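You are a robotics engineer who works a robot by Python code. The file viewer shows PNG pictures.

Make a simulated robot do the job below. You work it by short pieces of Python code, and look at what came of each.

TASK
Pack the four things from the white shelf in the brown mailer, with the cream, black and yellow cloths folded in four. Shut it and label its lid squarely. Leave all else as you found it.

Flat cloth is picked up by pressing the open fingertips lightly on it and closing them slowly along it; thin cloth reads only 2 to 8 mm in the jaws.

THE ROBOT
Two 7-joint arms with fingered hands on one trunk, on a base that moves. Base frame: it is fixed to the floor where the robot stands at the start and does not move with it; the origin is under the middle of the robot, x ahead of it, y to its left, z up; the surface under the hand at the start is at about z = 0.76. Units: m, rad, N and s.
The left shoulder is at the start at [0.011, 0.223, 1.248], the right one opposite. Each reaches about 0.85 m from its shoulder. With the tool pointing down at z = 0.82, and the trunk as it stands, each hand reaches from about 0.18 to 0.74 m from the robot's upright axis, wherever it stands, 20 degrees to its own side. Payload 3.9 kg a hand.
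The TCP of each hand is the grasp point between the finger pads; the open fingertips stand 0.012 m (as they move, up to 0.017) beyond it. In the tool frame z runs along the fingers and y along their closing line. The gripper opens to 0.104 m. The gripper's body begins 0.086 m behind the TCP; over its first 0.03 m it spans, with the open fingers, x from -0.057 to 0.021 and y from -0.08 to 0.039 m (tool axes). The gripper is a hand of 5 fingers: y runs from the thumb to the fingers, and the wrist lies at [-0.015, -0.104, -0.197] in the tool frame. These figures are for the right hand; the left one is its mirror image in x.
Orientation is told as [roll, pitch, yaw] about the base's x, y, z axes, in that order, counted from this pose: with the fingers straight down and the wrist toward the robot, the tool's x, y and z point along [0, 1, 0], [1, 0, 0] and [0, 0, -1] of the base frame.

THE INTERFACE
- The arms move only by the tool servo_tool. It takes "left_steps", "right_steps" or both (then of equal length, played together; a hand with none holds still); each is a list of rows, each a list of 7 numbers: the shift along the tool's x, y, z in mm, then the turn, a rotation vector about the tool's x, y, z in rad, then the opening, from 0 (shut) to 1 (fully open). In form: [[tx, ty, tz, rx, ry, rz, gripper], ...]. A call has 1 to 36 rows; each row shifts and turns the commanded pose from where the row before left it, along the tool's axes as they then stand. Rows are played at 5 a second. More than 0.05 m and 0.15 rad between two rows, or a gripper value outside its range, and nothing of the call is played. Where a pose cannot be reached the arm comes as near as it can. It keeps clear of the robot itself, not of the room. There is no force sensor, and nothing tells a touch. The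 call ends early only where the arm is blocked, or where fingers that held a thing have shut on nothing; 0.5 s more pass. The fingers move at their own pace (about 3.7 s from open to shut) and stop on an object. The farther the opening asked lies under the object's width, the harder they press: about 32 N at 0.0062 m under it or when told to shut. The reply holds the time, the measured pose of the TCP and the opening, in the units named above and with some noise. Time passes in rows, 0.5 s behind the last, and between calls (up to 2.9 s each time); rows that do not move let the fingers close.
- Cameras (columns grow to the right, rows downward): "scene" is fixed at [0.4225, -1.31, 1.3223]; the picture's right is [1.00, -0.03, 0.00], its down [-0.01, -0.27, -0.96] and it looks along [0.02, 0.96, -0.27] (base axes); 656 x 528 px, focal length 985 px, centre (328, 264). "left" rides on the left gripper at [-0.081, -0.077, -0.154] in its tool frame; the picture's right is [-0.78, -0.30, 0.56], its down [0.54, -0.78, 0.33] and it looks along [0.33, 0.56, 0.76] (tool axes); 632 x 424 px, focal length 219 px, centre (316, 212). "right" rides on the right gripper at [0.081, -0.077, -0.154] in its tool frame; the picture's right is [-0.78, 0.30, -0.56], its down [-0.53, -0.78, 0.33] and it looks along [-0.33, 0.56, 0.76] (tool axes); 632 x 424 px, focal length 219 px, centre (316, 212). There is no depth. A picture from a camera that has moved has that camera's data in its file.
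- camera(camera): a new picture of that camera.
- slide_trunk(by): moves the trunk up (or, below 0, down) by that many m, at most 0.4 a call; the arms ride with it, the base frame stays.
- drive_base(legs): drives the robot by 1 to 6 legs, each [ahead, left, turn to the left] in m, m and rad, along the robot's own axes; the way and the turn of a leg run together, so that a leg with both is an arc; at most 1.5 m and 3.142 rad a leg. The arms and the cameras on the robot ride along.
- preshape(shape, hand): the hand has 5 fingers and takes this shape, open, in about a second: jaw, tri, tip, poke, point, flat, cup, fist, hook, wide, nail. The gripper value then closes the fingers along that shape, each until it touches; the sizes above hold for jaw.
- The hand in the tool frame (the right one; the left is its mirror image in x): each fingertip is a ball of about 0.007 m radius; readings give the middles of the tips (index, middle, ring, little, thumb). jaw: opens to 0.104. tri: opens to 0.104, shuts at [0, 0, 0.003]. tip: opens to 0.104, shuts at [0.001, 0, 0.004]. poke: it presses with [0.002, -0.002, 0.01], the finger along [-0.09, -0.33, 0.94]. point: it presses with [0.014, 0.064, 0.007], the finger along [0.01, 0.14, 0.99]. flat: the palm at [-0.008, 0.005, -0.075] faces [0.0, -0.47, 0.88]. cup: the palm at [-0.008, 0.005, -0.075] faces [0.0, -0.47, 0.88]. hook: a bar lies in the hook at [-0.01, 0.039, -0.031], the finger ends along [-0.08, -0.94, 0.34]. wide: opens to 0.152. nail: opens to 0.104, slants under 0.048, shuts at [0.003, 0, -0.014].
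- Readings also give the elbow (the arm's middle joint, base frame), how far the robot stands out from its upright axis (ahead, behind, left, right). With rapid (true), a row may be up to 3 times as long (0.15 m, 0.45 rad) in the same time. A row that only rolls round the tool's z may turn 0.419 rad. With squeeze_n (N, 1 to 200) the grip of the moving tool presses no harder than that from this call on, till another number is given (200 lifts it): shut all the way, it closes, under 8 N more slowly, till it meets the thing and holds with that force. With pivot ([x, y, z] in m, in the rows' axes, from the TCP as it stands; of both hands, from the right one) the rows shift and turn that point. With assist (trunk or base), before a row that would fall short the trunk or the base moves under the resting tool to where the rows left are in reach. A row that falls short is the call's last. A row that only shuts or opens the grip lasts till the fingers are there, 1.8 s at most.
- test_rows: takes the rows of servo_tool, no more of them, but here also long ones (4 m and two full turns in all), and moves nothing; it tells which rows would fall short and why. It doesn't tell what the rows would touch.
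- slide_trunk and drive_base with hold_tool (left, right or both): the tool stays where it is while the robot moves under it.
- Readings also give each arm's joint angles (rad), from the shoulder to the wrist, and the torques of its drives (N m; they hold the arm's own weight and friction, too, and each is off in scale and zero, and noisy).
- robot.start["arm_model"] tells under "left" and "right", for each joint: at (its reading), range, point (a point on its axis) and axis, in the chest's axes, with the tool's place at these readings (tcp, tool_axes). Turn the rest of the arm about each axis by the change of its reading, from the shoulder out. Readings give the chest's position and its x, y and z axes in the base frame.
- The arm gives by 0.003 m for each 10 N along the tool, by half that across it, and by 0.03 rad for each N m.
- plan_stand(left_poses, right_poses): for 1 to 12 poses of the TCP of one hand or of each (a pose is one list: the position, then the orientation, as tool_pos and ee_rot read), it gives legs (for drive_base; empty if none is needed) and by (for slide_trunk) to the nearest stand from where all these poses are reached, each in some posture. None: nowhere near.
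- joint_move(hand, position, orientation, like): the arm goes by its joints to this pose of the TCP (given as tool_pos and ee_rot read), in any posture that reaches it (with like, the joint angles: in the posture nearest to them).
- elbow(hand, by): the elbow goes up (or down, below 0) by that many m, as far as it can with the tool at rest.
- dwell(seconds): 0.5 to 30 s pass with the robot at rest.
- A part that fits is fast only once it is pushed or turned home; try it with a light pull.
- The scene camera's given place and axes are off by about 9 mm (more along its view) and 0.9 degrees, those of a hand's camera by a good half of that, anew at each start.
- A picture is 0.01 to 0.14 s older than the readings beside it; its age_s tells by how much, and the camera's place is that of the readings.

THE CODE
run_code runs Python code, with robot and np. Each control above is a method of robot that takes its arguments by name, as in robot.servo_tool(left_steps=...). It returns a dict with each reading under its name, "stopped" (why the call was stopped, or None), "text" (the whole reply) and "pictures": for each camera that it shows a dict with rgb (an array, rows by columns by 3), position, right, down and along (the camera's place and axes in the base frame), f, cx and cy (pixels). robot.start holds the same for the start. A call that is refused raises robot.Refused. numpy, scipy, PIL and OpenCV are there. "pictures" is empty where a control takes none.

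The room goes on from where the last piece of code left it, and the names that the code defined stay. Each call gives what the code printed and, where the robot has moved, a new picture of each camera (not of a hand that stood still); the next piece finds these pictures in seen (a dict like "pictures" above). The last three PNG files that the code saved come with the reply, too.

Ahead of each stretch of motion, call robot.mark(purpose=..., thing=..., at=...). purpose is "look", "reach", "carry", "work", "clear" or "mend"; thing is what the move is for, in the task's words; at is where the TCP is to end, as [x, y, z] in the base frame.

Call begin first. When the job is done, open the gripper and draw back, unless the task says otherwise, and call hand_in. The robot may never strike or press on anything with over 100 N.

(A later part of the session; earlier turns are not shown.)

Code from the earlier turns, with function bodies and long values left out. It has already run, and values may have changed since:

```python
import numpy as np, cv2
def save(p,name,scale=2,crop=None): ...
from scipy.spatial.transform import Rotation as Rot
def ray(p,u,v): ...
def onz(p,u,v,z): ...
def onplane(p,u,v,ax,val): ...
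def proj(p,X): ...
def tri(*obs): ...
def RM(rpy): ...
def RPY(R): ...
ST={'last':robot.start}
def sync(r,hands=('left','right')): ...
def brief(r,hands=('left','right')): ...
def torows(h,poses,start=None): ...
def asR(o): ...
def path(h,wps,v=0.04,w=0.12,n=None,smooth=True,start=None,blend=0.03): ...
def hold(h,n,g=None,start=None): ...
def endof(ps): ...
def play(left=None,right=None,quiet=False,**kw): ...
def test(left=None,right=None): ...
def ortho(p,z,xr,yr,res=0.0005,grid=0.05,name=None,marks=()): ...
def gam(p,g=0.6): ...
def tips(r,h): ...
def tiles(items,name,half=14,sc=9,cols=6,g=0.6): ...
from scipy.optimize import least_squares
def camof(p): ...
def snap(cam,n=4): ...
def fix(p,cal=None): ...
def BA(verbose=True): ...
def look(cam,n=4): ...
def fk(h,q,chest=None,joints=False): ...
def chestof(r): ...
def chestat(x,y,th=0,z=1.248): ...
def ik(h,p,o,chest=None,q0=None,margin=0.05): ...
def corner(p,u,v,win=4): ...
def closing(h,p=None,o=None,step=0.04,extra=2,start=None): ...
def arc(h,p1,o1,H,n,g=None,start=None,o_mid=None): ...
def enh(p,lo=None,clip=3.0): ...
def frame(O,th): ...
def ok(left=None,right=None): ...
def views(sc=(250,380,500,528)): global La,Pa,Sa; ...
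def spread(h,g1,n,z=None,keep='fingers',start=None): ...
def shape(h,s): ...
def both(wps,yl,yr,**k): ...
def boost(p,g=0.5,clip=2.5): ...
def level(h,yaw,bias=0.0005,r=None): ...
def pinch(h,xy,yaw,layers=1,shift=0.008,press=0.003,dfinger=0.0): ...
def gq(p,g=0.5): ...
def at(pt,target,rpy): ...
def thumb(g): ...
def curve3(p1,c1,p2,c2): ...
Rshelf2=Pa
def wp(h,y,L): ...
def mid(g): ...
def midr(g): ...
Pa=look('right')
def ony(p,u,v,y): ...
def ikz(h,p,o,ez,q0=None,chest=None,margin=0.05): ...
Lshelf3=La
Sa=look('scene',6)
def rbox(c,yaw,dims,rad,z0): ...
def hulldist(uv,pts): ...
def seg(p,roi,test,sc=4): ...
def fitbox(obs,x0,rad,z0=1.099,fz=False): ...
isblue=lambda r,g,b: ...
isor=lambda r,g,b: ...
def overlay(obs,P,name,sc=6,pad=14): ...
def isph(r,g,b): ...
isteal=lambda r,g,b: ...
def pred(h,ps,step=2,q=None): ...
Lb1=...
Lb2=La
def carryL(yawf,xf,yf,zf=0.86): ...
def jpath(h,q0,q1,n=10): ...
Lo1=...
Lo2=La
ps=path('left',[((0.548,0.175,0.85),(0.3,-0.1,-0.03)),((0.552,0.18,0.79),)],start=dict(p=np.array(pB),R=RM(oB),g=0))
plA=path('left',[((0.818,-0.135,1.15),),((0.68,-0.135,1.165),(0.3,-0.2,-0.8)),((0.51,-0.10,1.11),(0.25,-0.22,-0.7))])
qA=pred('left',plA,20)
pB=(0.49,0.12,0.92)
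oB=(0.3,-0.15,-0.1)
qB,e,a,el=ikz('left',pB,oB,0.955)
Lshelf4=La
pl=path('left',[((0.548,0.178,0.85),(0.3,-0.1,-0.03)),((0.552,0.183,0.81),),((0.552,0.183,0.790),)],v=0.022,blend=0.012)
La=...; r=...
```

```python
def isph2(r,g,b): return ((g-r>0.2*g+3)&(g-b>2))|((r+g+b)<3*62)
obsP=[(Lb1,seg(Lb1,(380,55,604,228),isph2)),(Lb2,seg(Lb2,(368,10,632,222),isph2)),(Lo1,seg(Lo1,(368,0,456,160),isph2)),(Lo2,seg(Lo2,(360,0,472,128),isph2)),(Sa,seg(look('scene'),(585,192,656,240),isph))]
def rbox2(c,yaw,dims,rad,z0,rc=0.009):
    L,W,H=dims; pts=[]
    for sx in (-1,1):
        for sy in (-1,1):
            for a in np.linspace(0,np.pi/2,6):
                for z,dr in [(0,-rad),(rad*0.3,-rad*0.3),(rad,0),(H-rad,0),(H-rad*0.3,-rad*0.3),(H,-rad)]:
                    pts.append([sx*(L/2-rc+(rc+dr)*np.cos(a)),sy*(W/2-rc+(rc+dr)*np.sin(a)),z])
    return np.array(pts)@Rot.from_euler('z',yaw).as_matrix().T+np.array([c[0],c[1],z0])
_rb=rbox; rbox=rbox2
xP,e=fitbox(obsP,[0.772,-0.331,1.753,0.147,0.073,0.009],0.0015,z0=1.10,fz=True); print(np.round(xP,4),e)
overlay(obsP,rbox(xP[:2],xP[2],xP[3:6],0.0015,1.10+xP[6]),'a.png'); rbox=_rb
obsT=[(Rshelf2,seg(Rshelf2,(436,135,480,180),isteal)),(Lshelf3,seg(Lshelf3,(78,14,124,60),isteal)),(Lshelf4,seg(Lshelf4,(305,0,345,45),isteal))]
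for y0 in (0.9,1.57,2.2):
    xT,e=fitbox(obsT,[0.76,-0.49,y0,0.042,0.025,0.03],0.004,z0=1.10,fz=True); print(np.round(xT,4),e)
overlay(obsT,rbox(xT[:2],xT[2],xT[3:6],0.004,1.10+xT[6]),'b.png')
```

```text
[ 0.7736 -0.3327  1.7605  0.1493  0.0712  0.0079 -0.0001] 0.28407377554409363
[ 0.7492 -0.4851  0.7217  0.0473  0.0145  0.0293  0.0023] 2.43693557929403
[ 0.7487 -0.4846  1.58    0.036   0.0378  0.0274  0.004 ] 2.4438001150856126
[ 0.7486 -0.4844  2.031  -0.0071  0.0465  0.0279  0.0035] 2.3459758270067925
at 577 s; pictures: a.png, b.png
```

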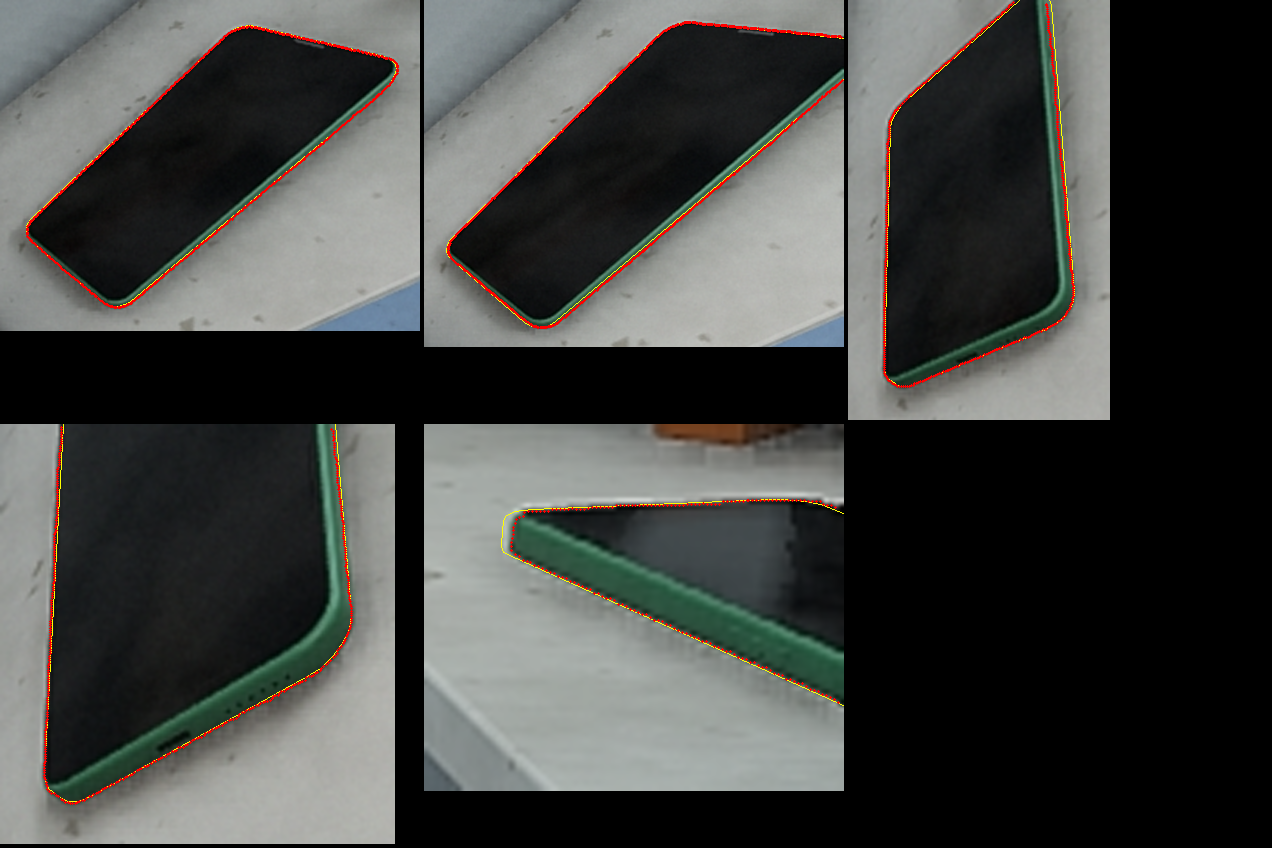

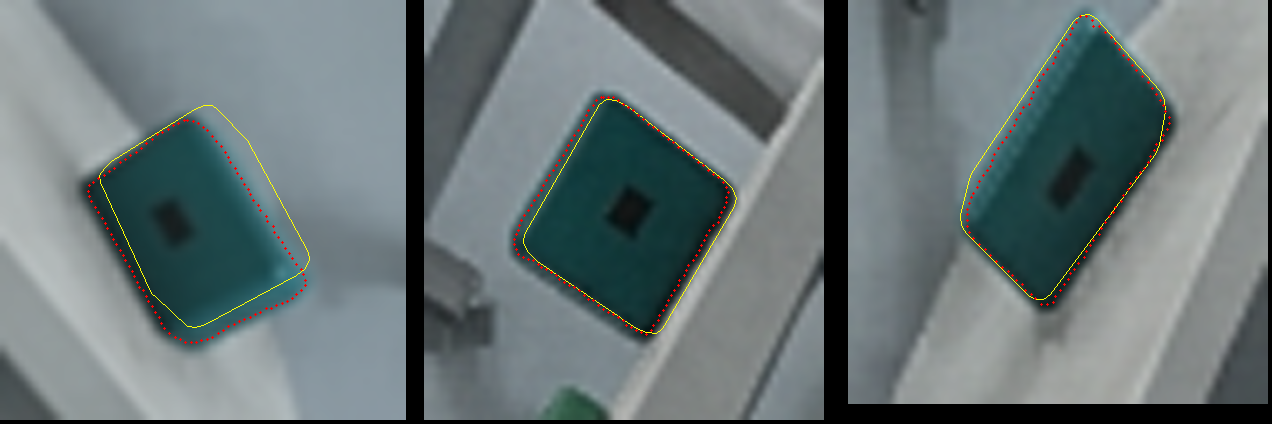

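```python
pl=path('left',[((0.553,0.183,0.789),None,0.29)],n=1)
pl+=hold('left',1,start=endof(pl))
pl+=path('left',[((0.55,0.18,0.85),None,0.3),((0.51,0.185,0.90),(0.25,-0.1,-0.03)),((0.46,0.19,0.91),(0.2,-0.1,0))],v=0.028,start=endof(pl))
pred('left',pl,2)
oP=(0,0,0.19)
pr=path('right',[((0.53,-0.46,1.0),(0,-0.1,0.8),0.95),((0.56,-0.42,1.13),(0,-0.2,0.45)),((0.66,-0.36,1.17),(0,-0.1,0.25)),((0.765,-0.335,1.145),oP)])
pred('right',pr,2); print(len(pl),len(pr))
```

```text
1 [0.553 0.183 0.789] 0.0 0.0 el [0.132 0.199 0.948] wr [0.429 0.143 0.97 ] [-0.07  0.43 -0.12  1.85 -0.01 -1.02  0.19]
3 [0.551 0.181 0.824] 0.0 0.0 el [0.136 0.207 0.951] wr [0.427 0.141 1.005] [-0.06  0.46 -0.1   1.95  0.03 -1.13  0.18]
5 [0.533 0.182 0.871] 0.0 0.0 el [0.131 0.221 0.959] wr [0.409 0.146 1.053] [-0.07  0.5  -0.04  2.11  0.12 -1.27  0.17]
7 [0.493 0.187 0.902] 0.0 0.0 el [0.1   0.235 0.969] wr [0.37  0.158 1.086] [-0.18  0.54  0.07  2.28  0.22 -1.35  0.18]
9 [0.46 0.19 0.91] 0.0 0.0 el [0.067 0.237 0.976] wr [0.337 0.166 1.095] [-0.31  0.55  0.17  2.38  0.28 -1.35  0.2 ]
1 [ 0.53  -0.479  0.917] 0.0 0.0 el [ 0.219 -0.698  1.207] wr [ 0.481 -0.58   1.11 ] [ 1.09  1.36 -1.45  1.82  1.87 -0.7  -0.79]
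3 [ 0.531 -0.462  0.99 ] 0.0 0.0 el [ 0.196 -0.704  1.227] wr [ 0.459 -0.561  1.176] [ 1.19  1.45 -1.39  2.    1.71 -0.71 -0.4 ]
5 [ 0.544 -0.442  1.06 ] 0.0 0.0 el [ 0.197 -0.705  1.236] wr [ 0.447 -0.531  1.24 ] [ 1.3   1.45 -1.3   2.12  1.5  -0.8   0.05]
7 [ 0.565 -0.419  1.124] 0.0 0.0 el [ 0.227 -0.698  1.24 ] wr [ 0.444 -0.494  1.297] [ 1.42  1.36 -1.22  2.17  1.33 -0.97  0.45]
9 [ 0.62  -0.384  1.154] 0.0 0.0 el [ 0.312 -0.661  1.247] wr [ 0.501 -0.441  1.334] [ 1.54  1.08 -1.23  1.99  1.24 -1.2   0.62]
11 [ 0.684 -0.354  1.164] 0.0 0.0 el [ 0.375 -0.608  1.259] wr [ 0.572 -0.397  1.352] [ 1.6   0.83 -1.28  1.7   1.2  -1.3   0.65]
13 [ 0.749 -0.339  1.149] 0.0 0.0 el [ 0.417 -0.554  1.261] wr [ 0.647 -0.375  1.344] [ 1.61  0.62 -1.31  1.34  1.2  -1.28  0.53]
14 [ 0.765 -0.335  1.145] 0.0 0.0 el [ 0.426 -0.538  1.262] wr [ 0.666 -0.369  1.342] [ 1.61  0.56 -1.32  1.24  1.21 -1.27  0.5 ]
10 15
at 577 s; pictures: none, as the robot has not moved
```

```python
robot.mark(purpose='reach',thing='green phone on the shelf',at=[0.774,-0.333,1.111])
r=shape('right','jaw')
pr=path('right',[((0.53,-0.46,1.0),(0,-0.1,0.8),0.95),((0.56,-0.42,1.13),(0,-0.2,0.45)),((0.66,-0.36,1.17),(0,-0.1,0.25)),((0.768,-0.334,1.14),oP,0.88)])
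if ok(pl,pr):
    r=play(pl,pr); print(r['stands out'],r['right_fingertips']); print(tips(r,'right'))
    views((480,40,656,260)); Rp1=Pa; Lm4=La
    mk=[t[:2] for t in tips(r,'right')]
    ortho(gq(Pa,0.8),1.108,(0.68,0.90),(-0.55,-0.22),0.0003,0.05,'b.png',mk)
```

```text
right jaw None 0.0987 [[0.0055, 0.0589, 0.0033], [-0.0111, 0.0566, 0.0039], [-0.0269, 0.0553, 0.0022], [-0.0418, 0.0484, -0.0155], [0.0011, -0.0557, 0.0034]]
t=581.8 stopped=None base=[0.127, -0.1579, 0.008]
 left [0.4604, 0.1906, 0.9091] [0.199, -0.098, 0.002] w=0.0309 err(mm)=[ 0.4  0.6 -0.9] elbow=[0.068, 0.239, 0.976]
 right [0.7681, -0.3332, 1.1405] [0.0, 0.0, 0.189] w=0.0955 err(mm)=[0.1 0.8 0.5] elbow=[0.427, -0.535, 1.26]
[0.72, 0.33, 0.47, 0.46] [[0.0054, 0.0479, 0.0058], [-0.0111, 0.0522, 0.004], [-0.0269, 0.0537, -0.0004], [-0.0435, 0.0525, -0.0171], [-0.0003, -0.0541, 0.0034]]
[[ 0.8141 -0.3189  1.1347]
 [ 0.8215 -0.3343  1.1365]
 [ 0.8259 -0.3495  1.1409]
 [ 0.8278 -0.3661  1.1576]
 [ 0.715  -0.3437  1.1371]]
at 582 s; pictures: scene, right, left, a.png, c.png, b.png
```

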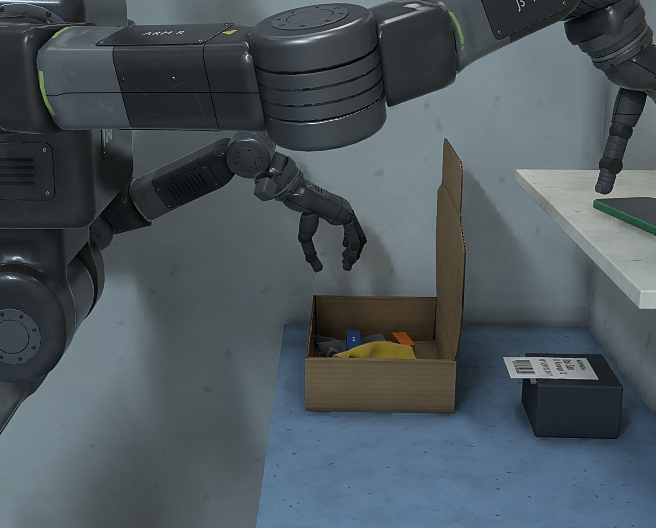

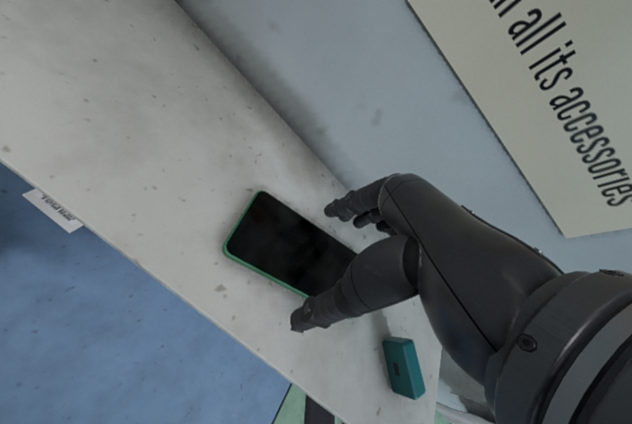

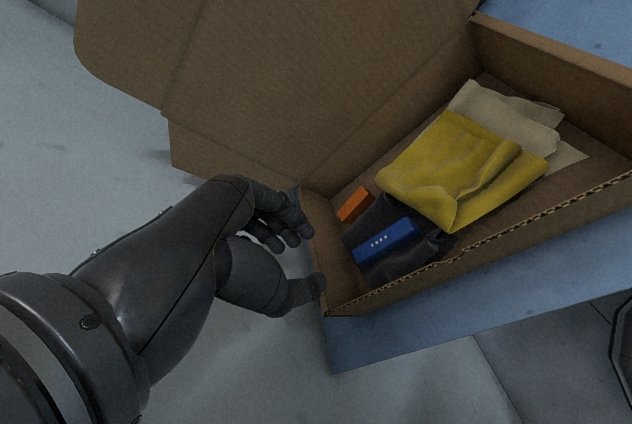

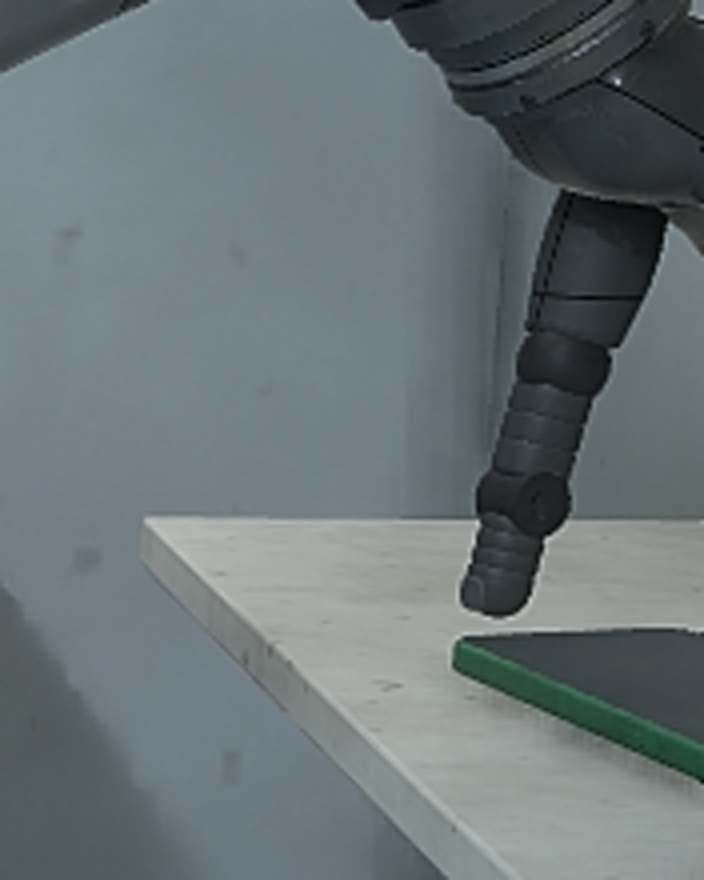

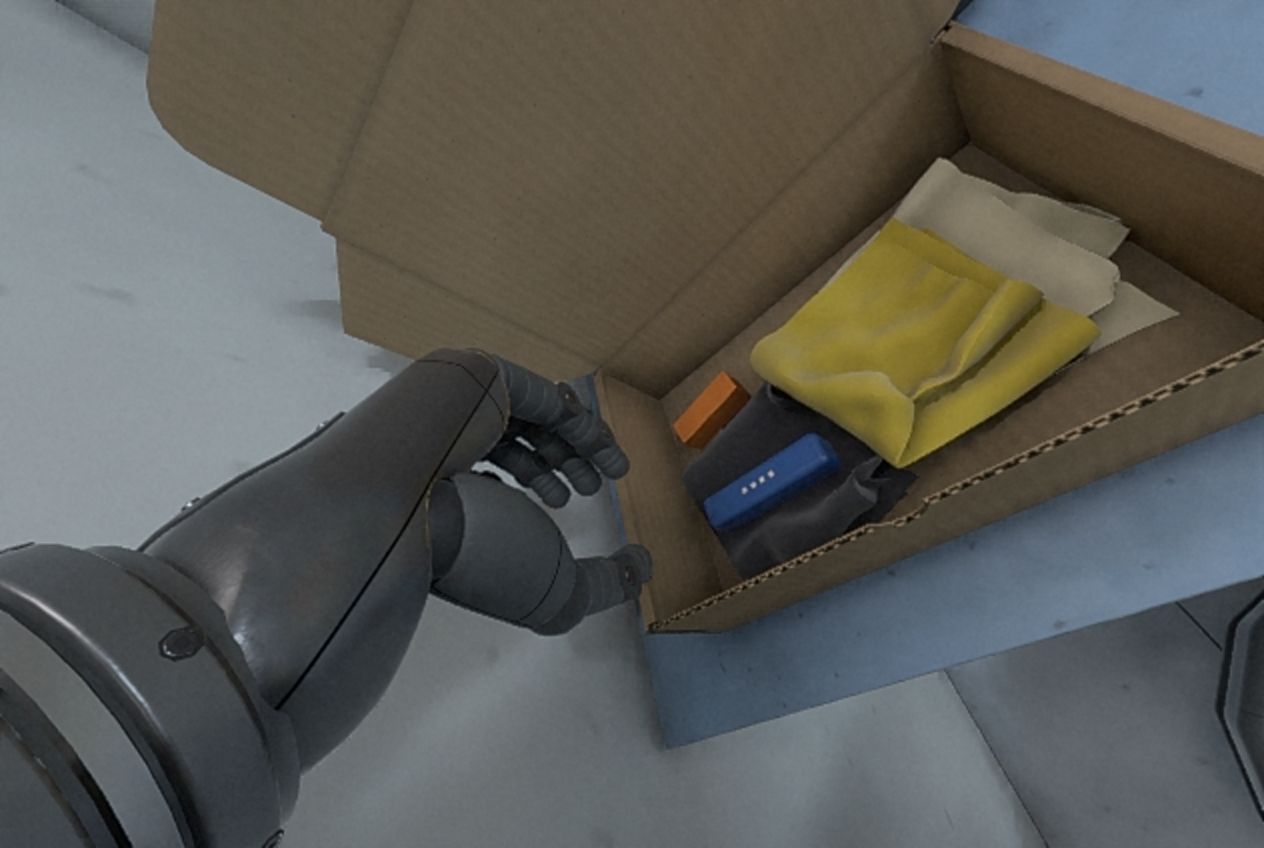

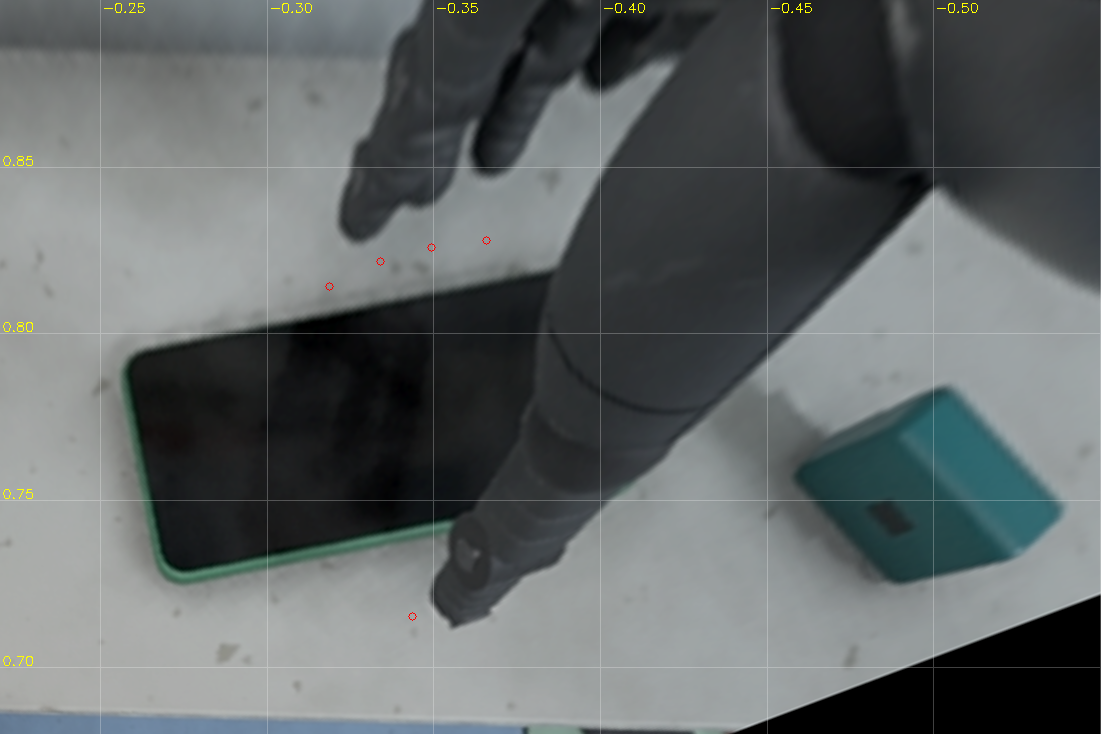

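```python
oP=(0,-0.006,0.19)
pr=path('right',[((0.7736,-0.3327,1.122),oP,0.84),((0.7736,-0.3327,1.1103),None,0.82)],n=5,blend=0)
pr+=hold('right',1,start=endof(pr))
r=play(None,pr); print(r['right_fingertips']); print(tips(r,'right'))
Pa=look('right'); save(gam(Pa,0.8),'a.png',4,(210,120,460,380))
```

```text
t=583.5 stopped=None base=[0.127, -0.1579, 0.008]
 right [0.7737, -0.3318, 1.1114] [-0.003, -0.01, 0.188] w=0.0848 err(mm)=[0.1 0.9 1.1] elbow=[0.427, -0.535, 1.249]
[[0.0064, 0.0506, 0.0039], [-0.0106, 0.0486, 0.004], [-0.0263, 0.0504, 0.0004], [-0.0417, 0.0491, -0.015], [-0.0002, -0.0504, 0.0029]]
[[ 0.8223 -0.3161  1.108 ]
 [ 0.8235 -0.3331  1.1079]
 [ 0.8281 -0.3482  1.1116]
 [ 0.8296 -0.3636  1.127 ]
 [ 0.7243 -0.3414  1.108 ]]
at 584 s; pictures: scene, right, a.png
```

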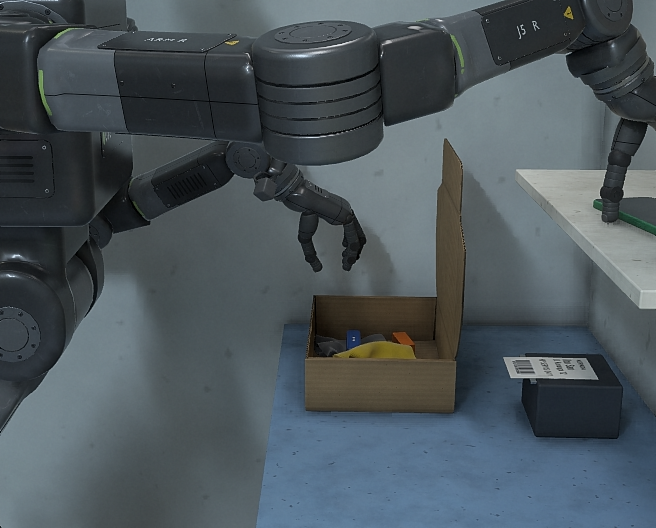

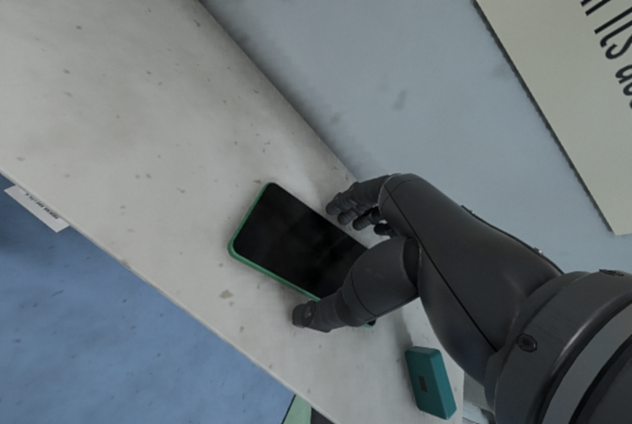

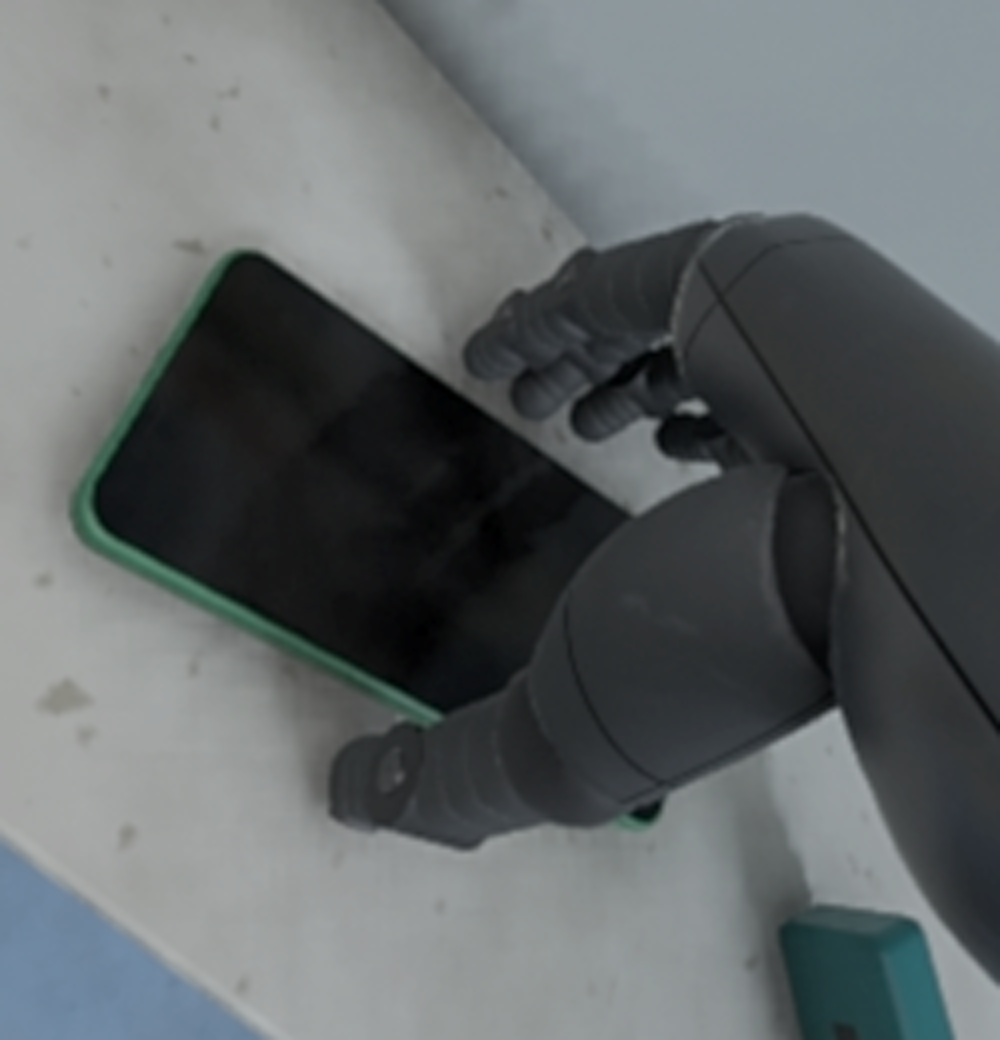

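```python
pr=hold('right',1,0.74)+hold('right',1,0.66)+hold('right',3,0.5)
r=play(None,pr,squeeze_n=14); print(r['right_fingertips']); print(tips(r,'right'))
Pb=look('right'); save(gam(Pb,0.8),'a.png',4,(210,120,460,380))
if r['right_gripper_width']>0.06:
    robot.mark(purpose='carry',thing='green phone',at=[0.53,0.07,0.81])
    pr=path('right',[((0.772,-0.333,1.125),)],n=3,blend=0)
    r=play(None,pr); print(r['right_fingertips'])
    Pa=look('right'); save(gam(Pa,0.8),'b.png',4,(210,120,460,380)); save(look('scene'),'c.png',7,(540,130,656,260))
```

```text
t=585.5 stopped=None base=[0.127, -0.1579, 0.008]
 right [0.7735, -0.3317, 1.1118] [-0.003, -0.007, 0.19] w=0.0676 err(mm)=[-0.1  1.   1.5] elbow=[0.427, -0.535, 1.249]
[[0.0061, 0.0419, 0.0033], [-0.011, 0.0431, 0.0041], [-0.0266, 0.0415, 0.0002], [-0.0401, 0.036, -0.0107], [0.0004, -0.0398, 0.003]]
[[ 0.8135 -0.3178  1.1088]
 [ 0.8179 -0.3344  1.108 ]
 [ 0.8193 -0.35    1.112 ]
 [ 0.8163 -0.3643  1.1229]
 [ 0.7344 -0.3388  1.1085]]
t=586.6 stopped=None base=[0.127, -0.1579, 0.008]
 right [0.7724, -0.3325, 1.1255] [-0.002, -0.007, 0.19] w=0.0672 err(mm)=[0.4 0.5 0.5] elbow=[0.427, -0.535, 1.255]
[[0.0059, 0.0431, 0.0038], [-0.011, 0.0431, 0.0041], [-0.026, 0.0382, -0.0008], [-0.0406, 0.0369, -0.0107], [-0.0007, -0.0389, 0.0026]]
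at 587 s; pictures: scene, right, a.png, b.png, c.png
```

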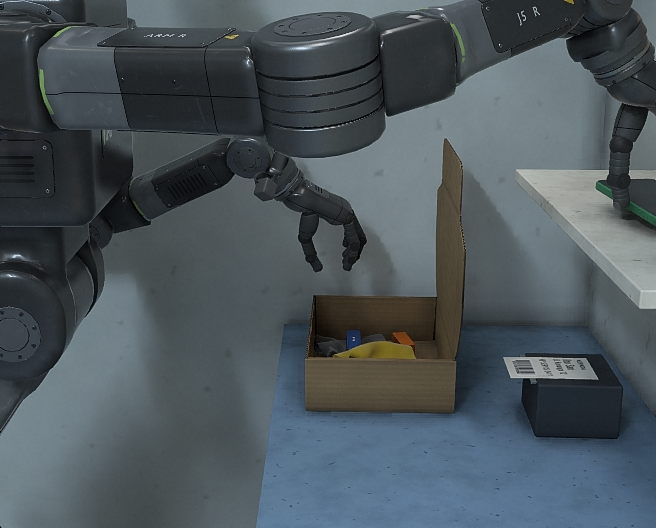

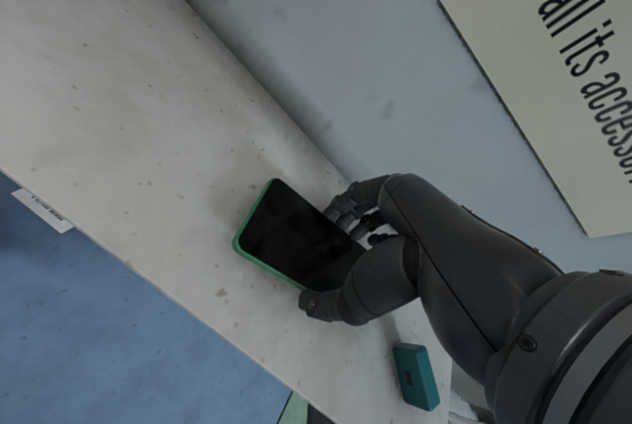

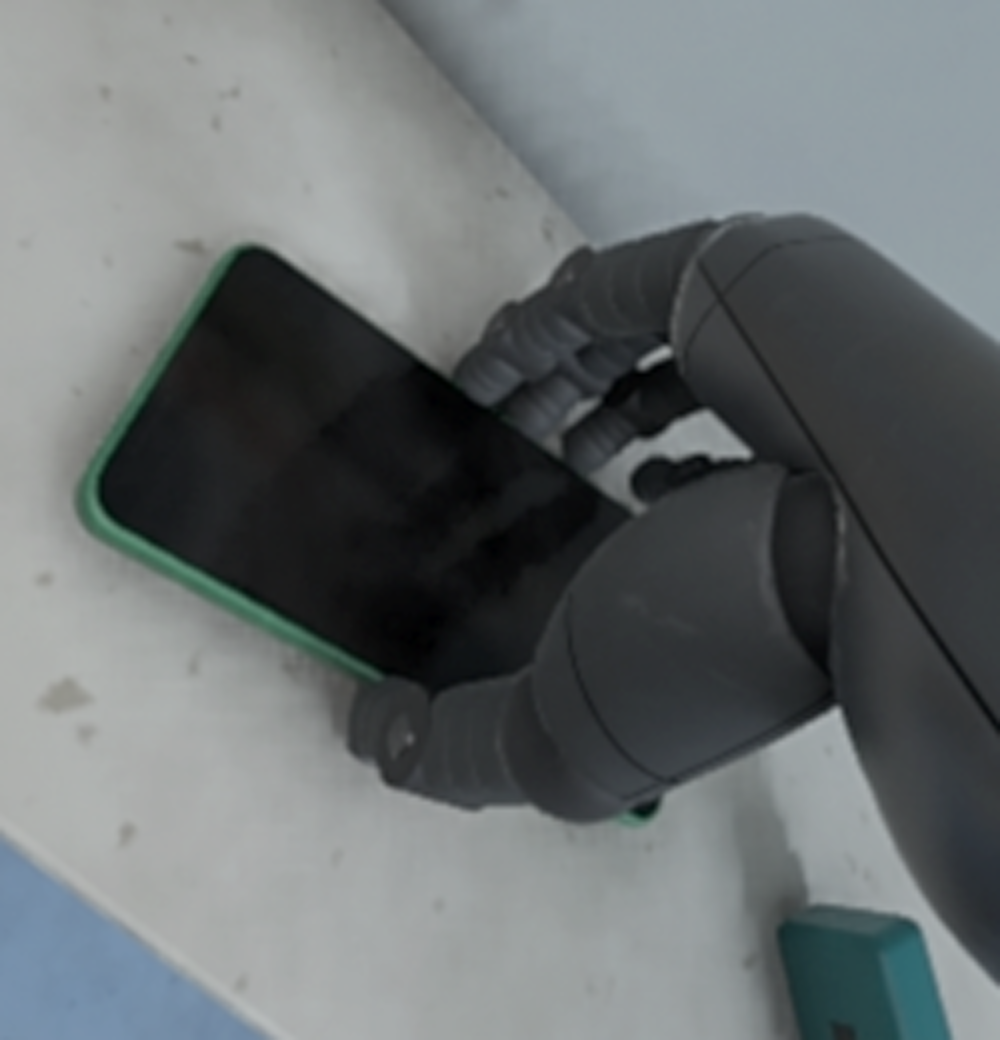

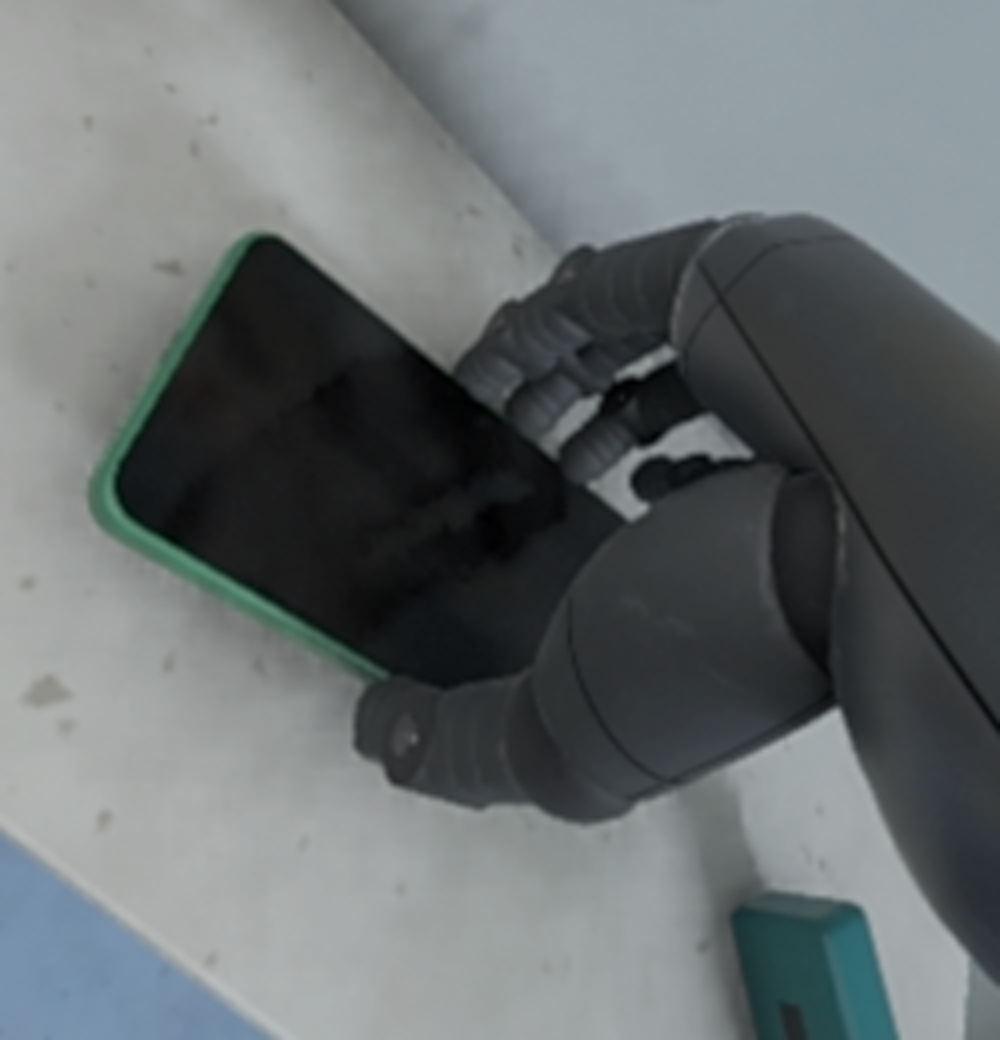

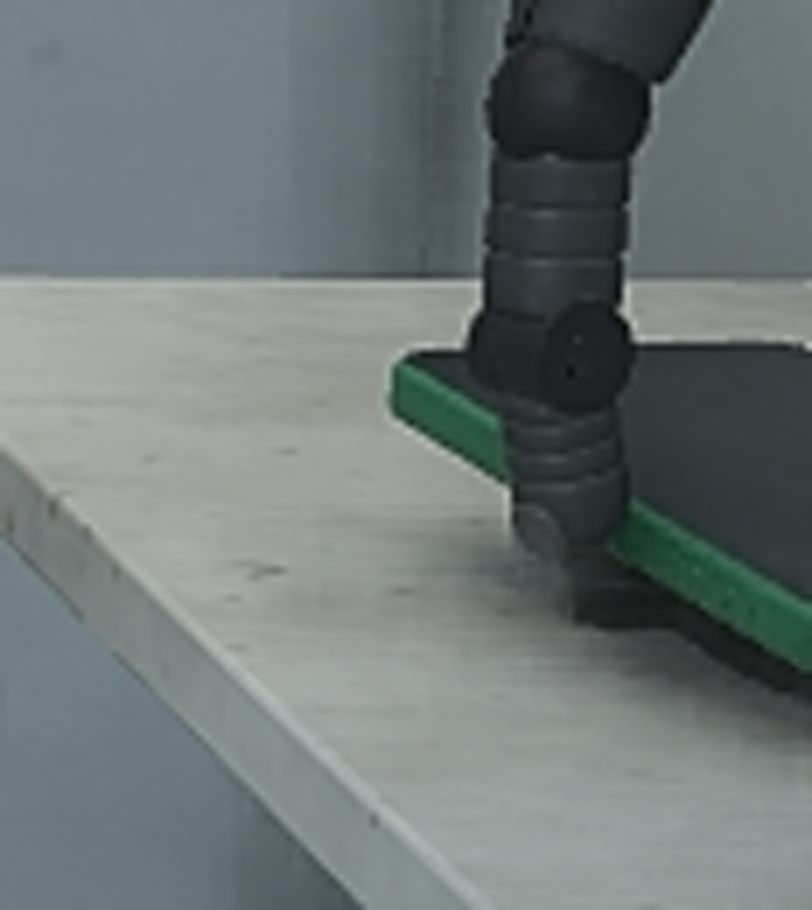

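```python
Pc=look('right'); Sc=look('scene')
d=np.abs(Pc['rgb'].astype(int)-Pa['rgb'].astype(int)).sum(2)
save(np.clip(d*3,0,255).astype(np.uint8),'a.png',4,(210,120,460,380))
def phone_pts(x):
    P=rbox2((0,0),0,(0.1493,0.0712,0.0079),0.0015,-0.00395)
    return P@(Rot.from_euler('z',x[3])*Rot.from_euler('y',x[4])*Rot.from_euler('x',x[5])).as_matrix().T+x[:3]
def fitphone(obs,x0):
    def f(x):
        P=phone_pts(x); out=[]
        for p,pts in obs:
            d=np.linalg.norm(np.array(p['position'])-P.mean(0))/p['f']*1000
            out.append(hulldist(proj(p,P),pts)*d/np.sqrt(len(pts))*8)
        return np.concatenate(out)
    s=least_squares(f,x0,loss='cauchy',f_scale=0.3,x_scale=[.01,.01,.01,.2,.2,.2]); return s.x
isg=lambda r,g,b:((g-r>0.2*g+3)&(g-b>2))|((r+g+b)<3*30)
def ph_obs(P):
    pts=seg(P,(225,170,320,290),isph2); return pts[pts[:,0]<296]
for P,z in [(Pb,1.104),(Pa,1.117),(Pc,1.117)]:
    obs=[(P,ph_obs(P))]
    x=fitphone(obs,np.array([0.7736,-0.3327,z,1.76,0,0])); print(np.round(x,4))
save(Sc,'b.png',7,(540,130,656,260)); overlay(obs,phone_pts(x),'c.png')
```

```text
[ 0.7746 -0.3346  1.1059  1.748   0.0065  0.0505]
[ 0.7755 -0.3355  1.1181  1.7688 -0.0762  0.0161]
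[ 0.7752 -0.3356  1.119   1.7673 -0.0687  0.0241]
at 587 s; pictures: a.png, b.png, c.png
```

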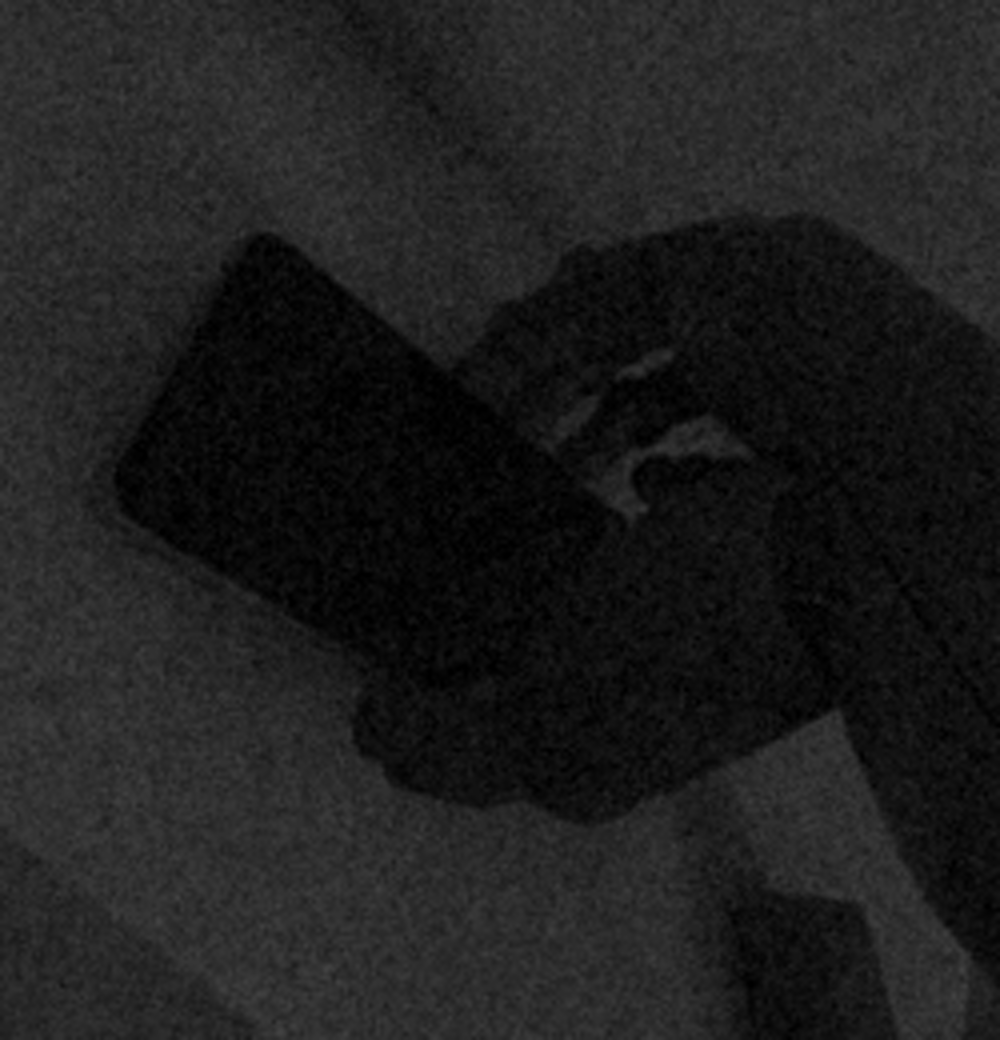

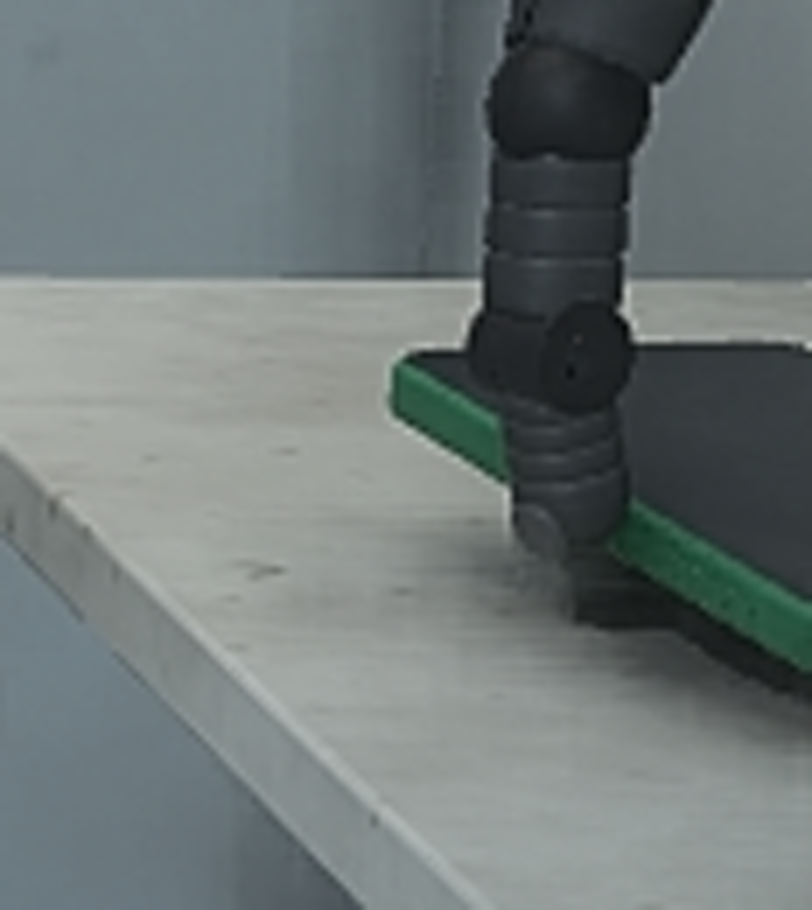

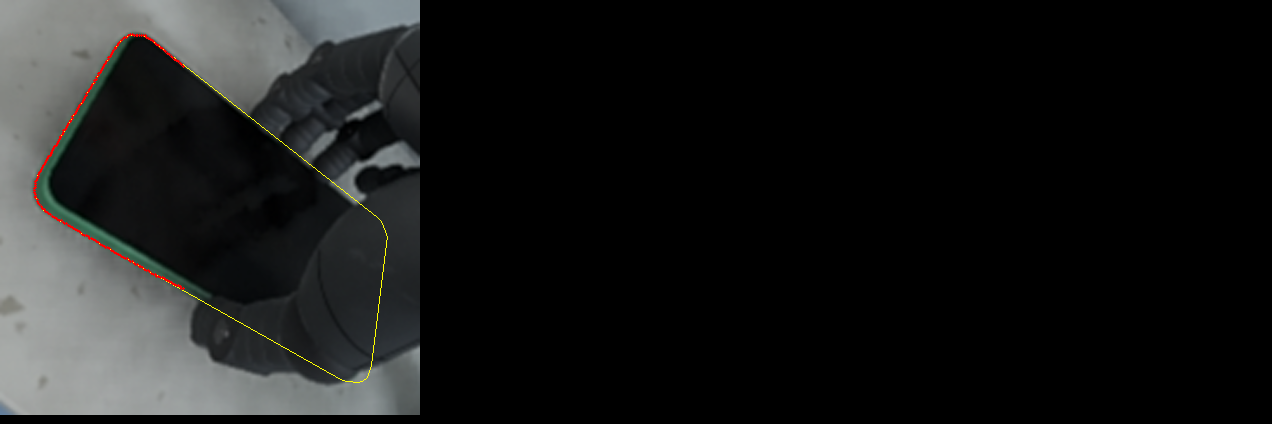

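```python
pr=path('right',[((0.755,-0.305,1.134),(0,0,0.32)),((0.725,-0.275,1.136),(0,0,0.5))],v=0.012,w=0.05)
print(len(pr))
r=play(None,pr); print(r['right_fingertips'])
Pc=look('right'); save(gam(Pc,0.8),'a.png',4,(210,120,460,380)); save(look('scene'),'b.png',7,(520,110,656,260))
d=np.abs(Pc['rgb'].astype(int)-Pa['rgb'].astype(int)).sum(2)
save(np.clip(d*3,0,255).astype(np.uint8),'c.png',4,(210,120,460,380))
```

```text
8
t=588.5 stopped=None base=[0.127, -0.1579, 0.008]
 right [0.7252, -0.2739, 1.1361] [-0.003, 0.003, 0.499] w=0.0672 err(mm)=[0.2 1.1 0.1] elbow=[0.426, -0.537, 1.256]
[[0.0059, 0.0431, 0.0038], [-0.011, 0.0431, 0.0041], [-0.026, 0.0382, -0.0008], [-0.0418, 0.0368, -0.0116], [0.0, -0.0397, 0.0021]]
at 589 s; pictures: scene, right, a.png, b.png, c.png
```

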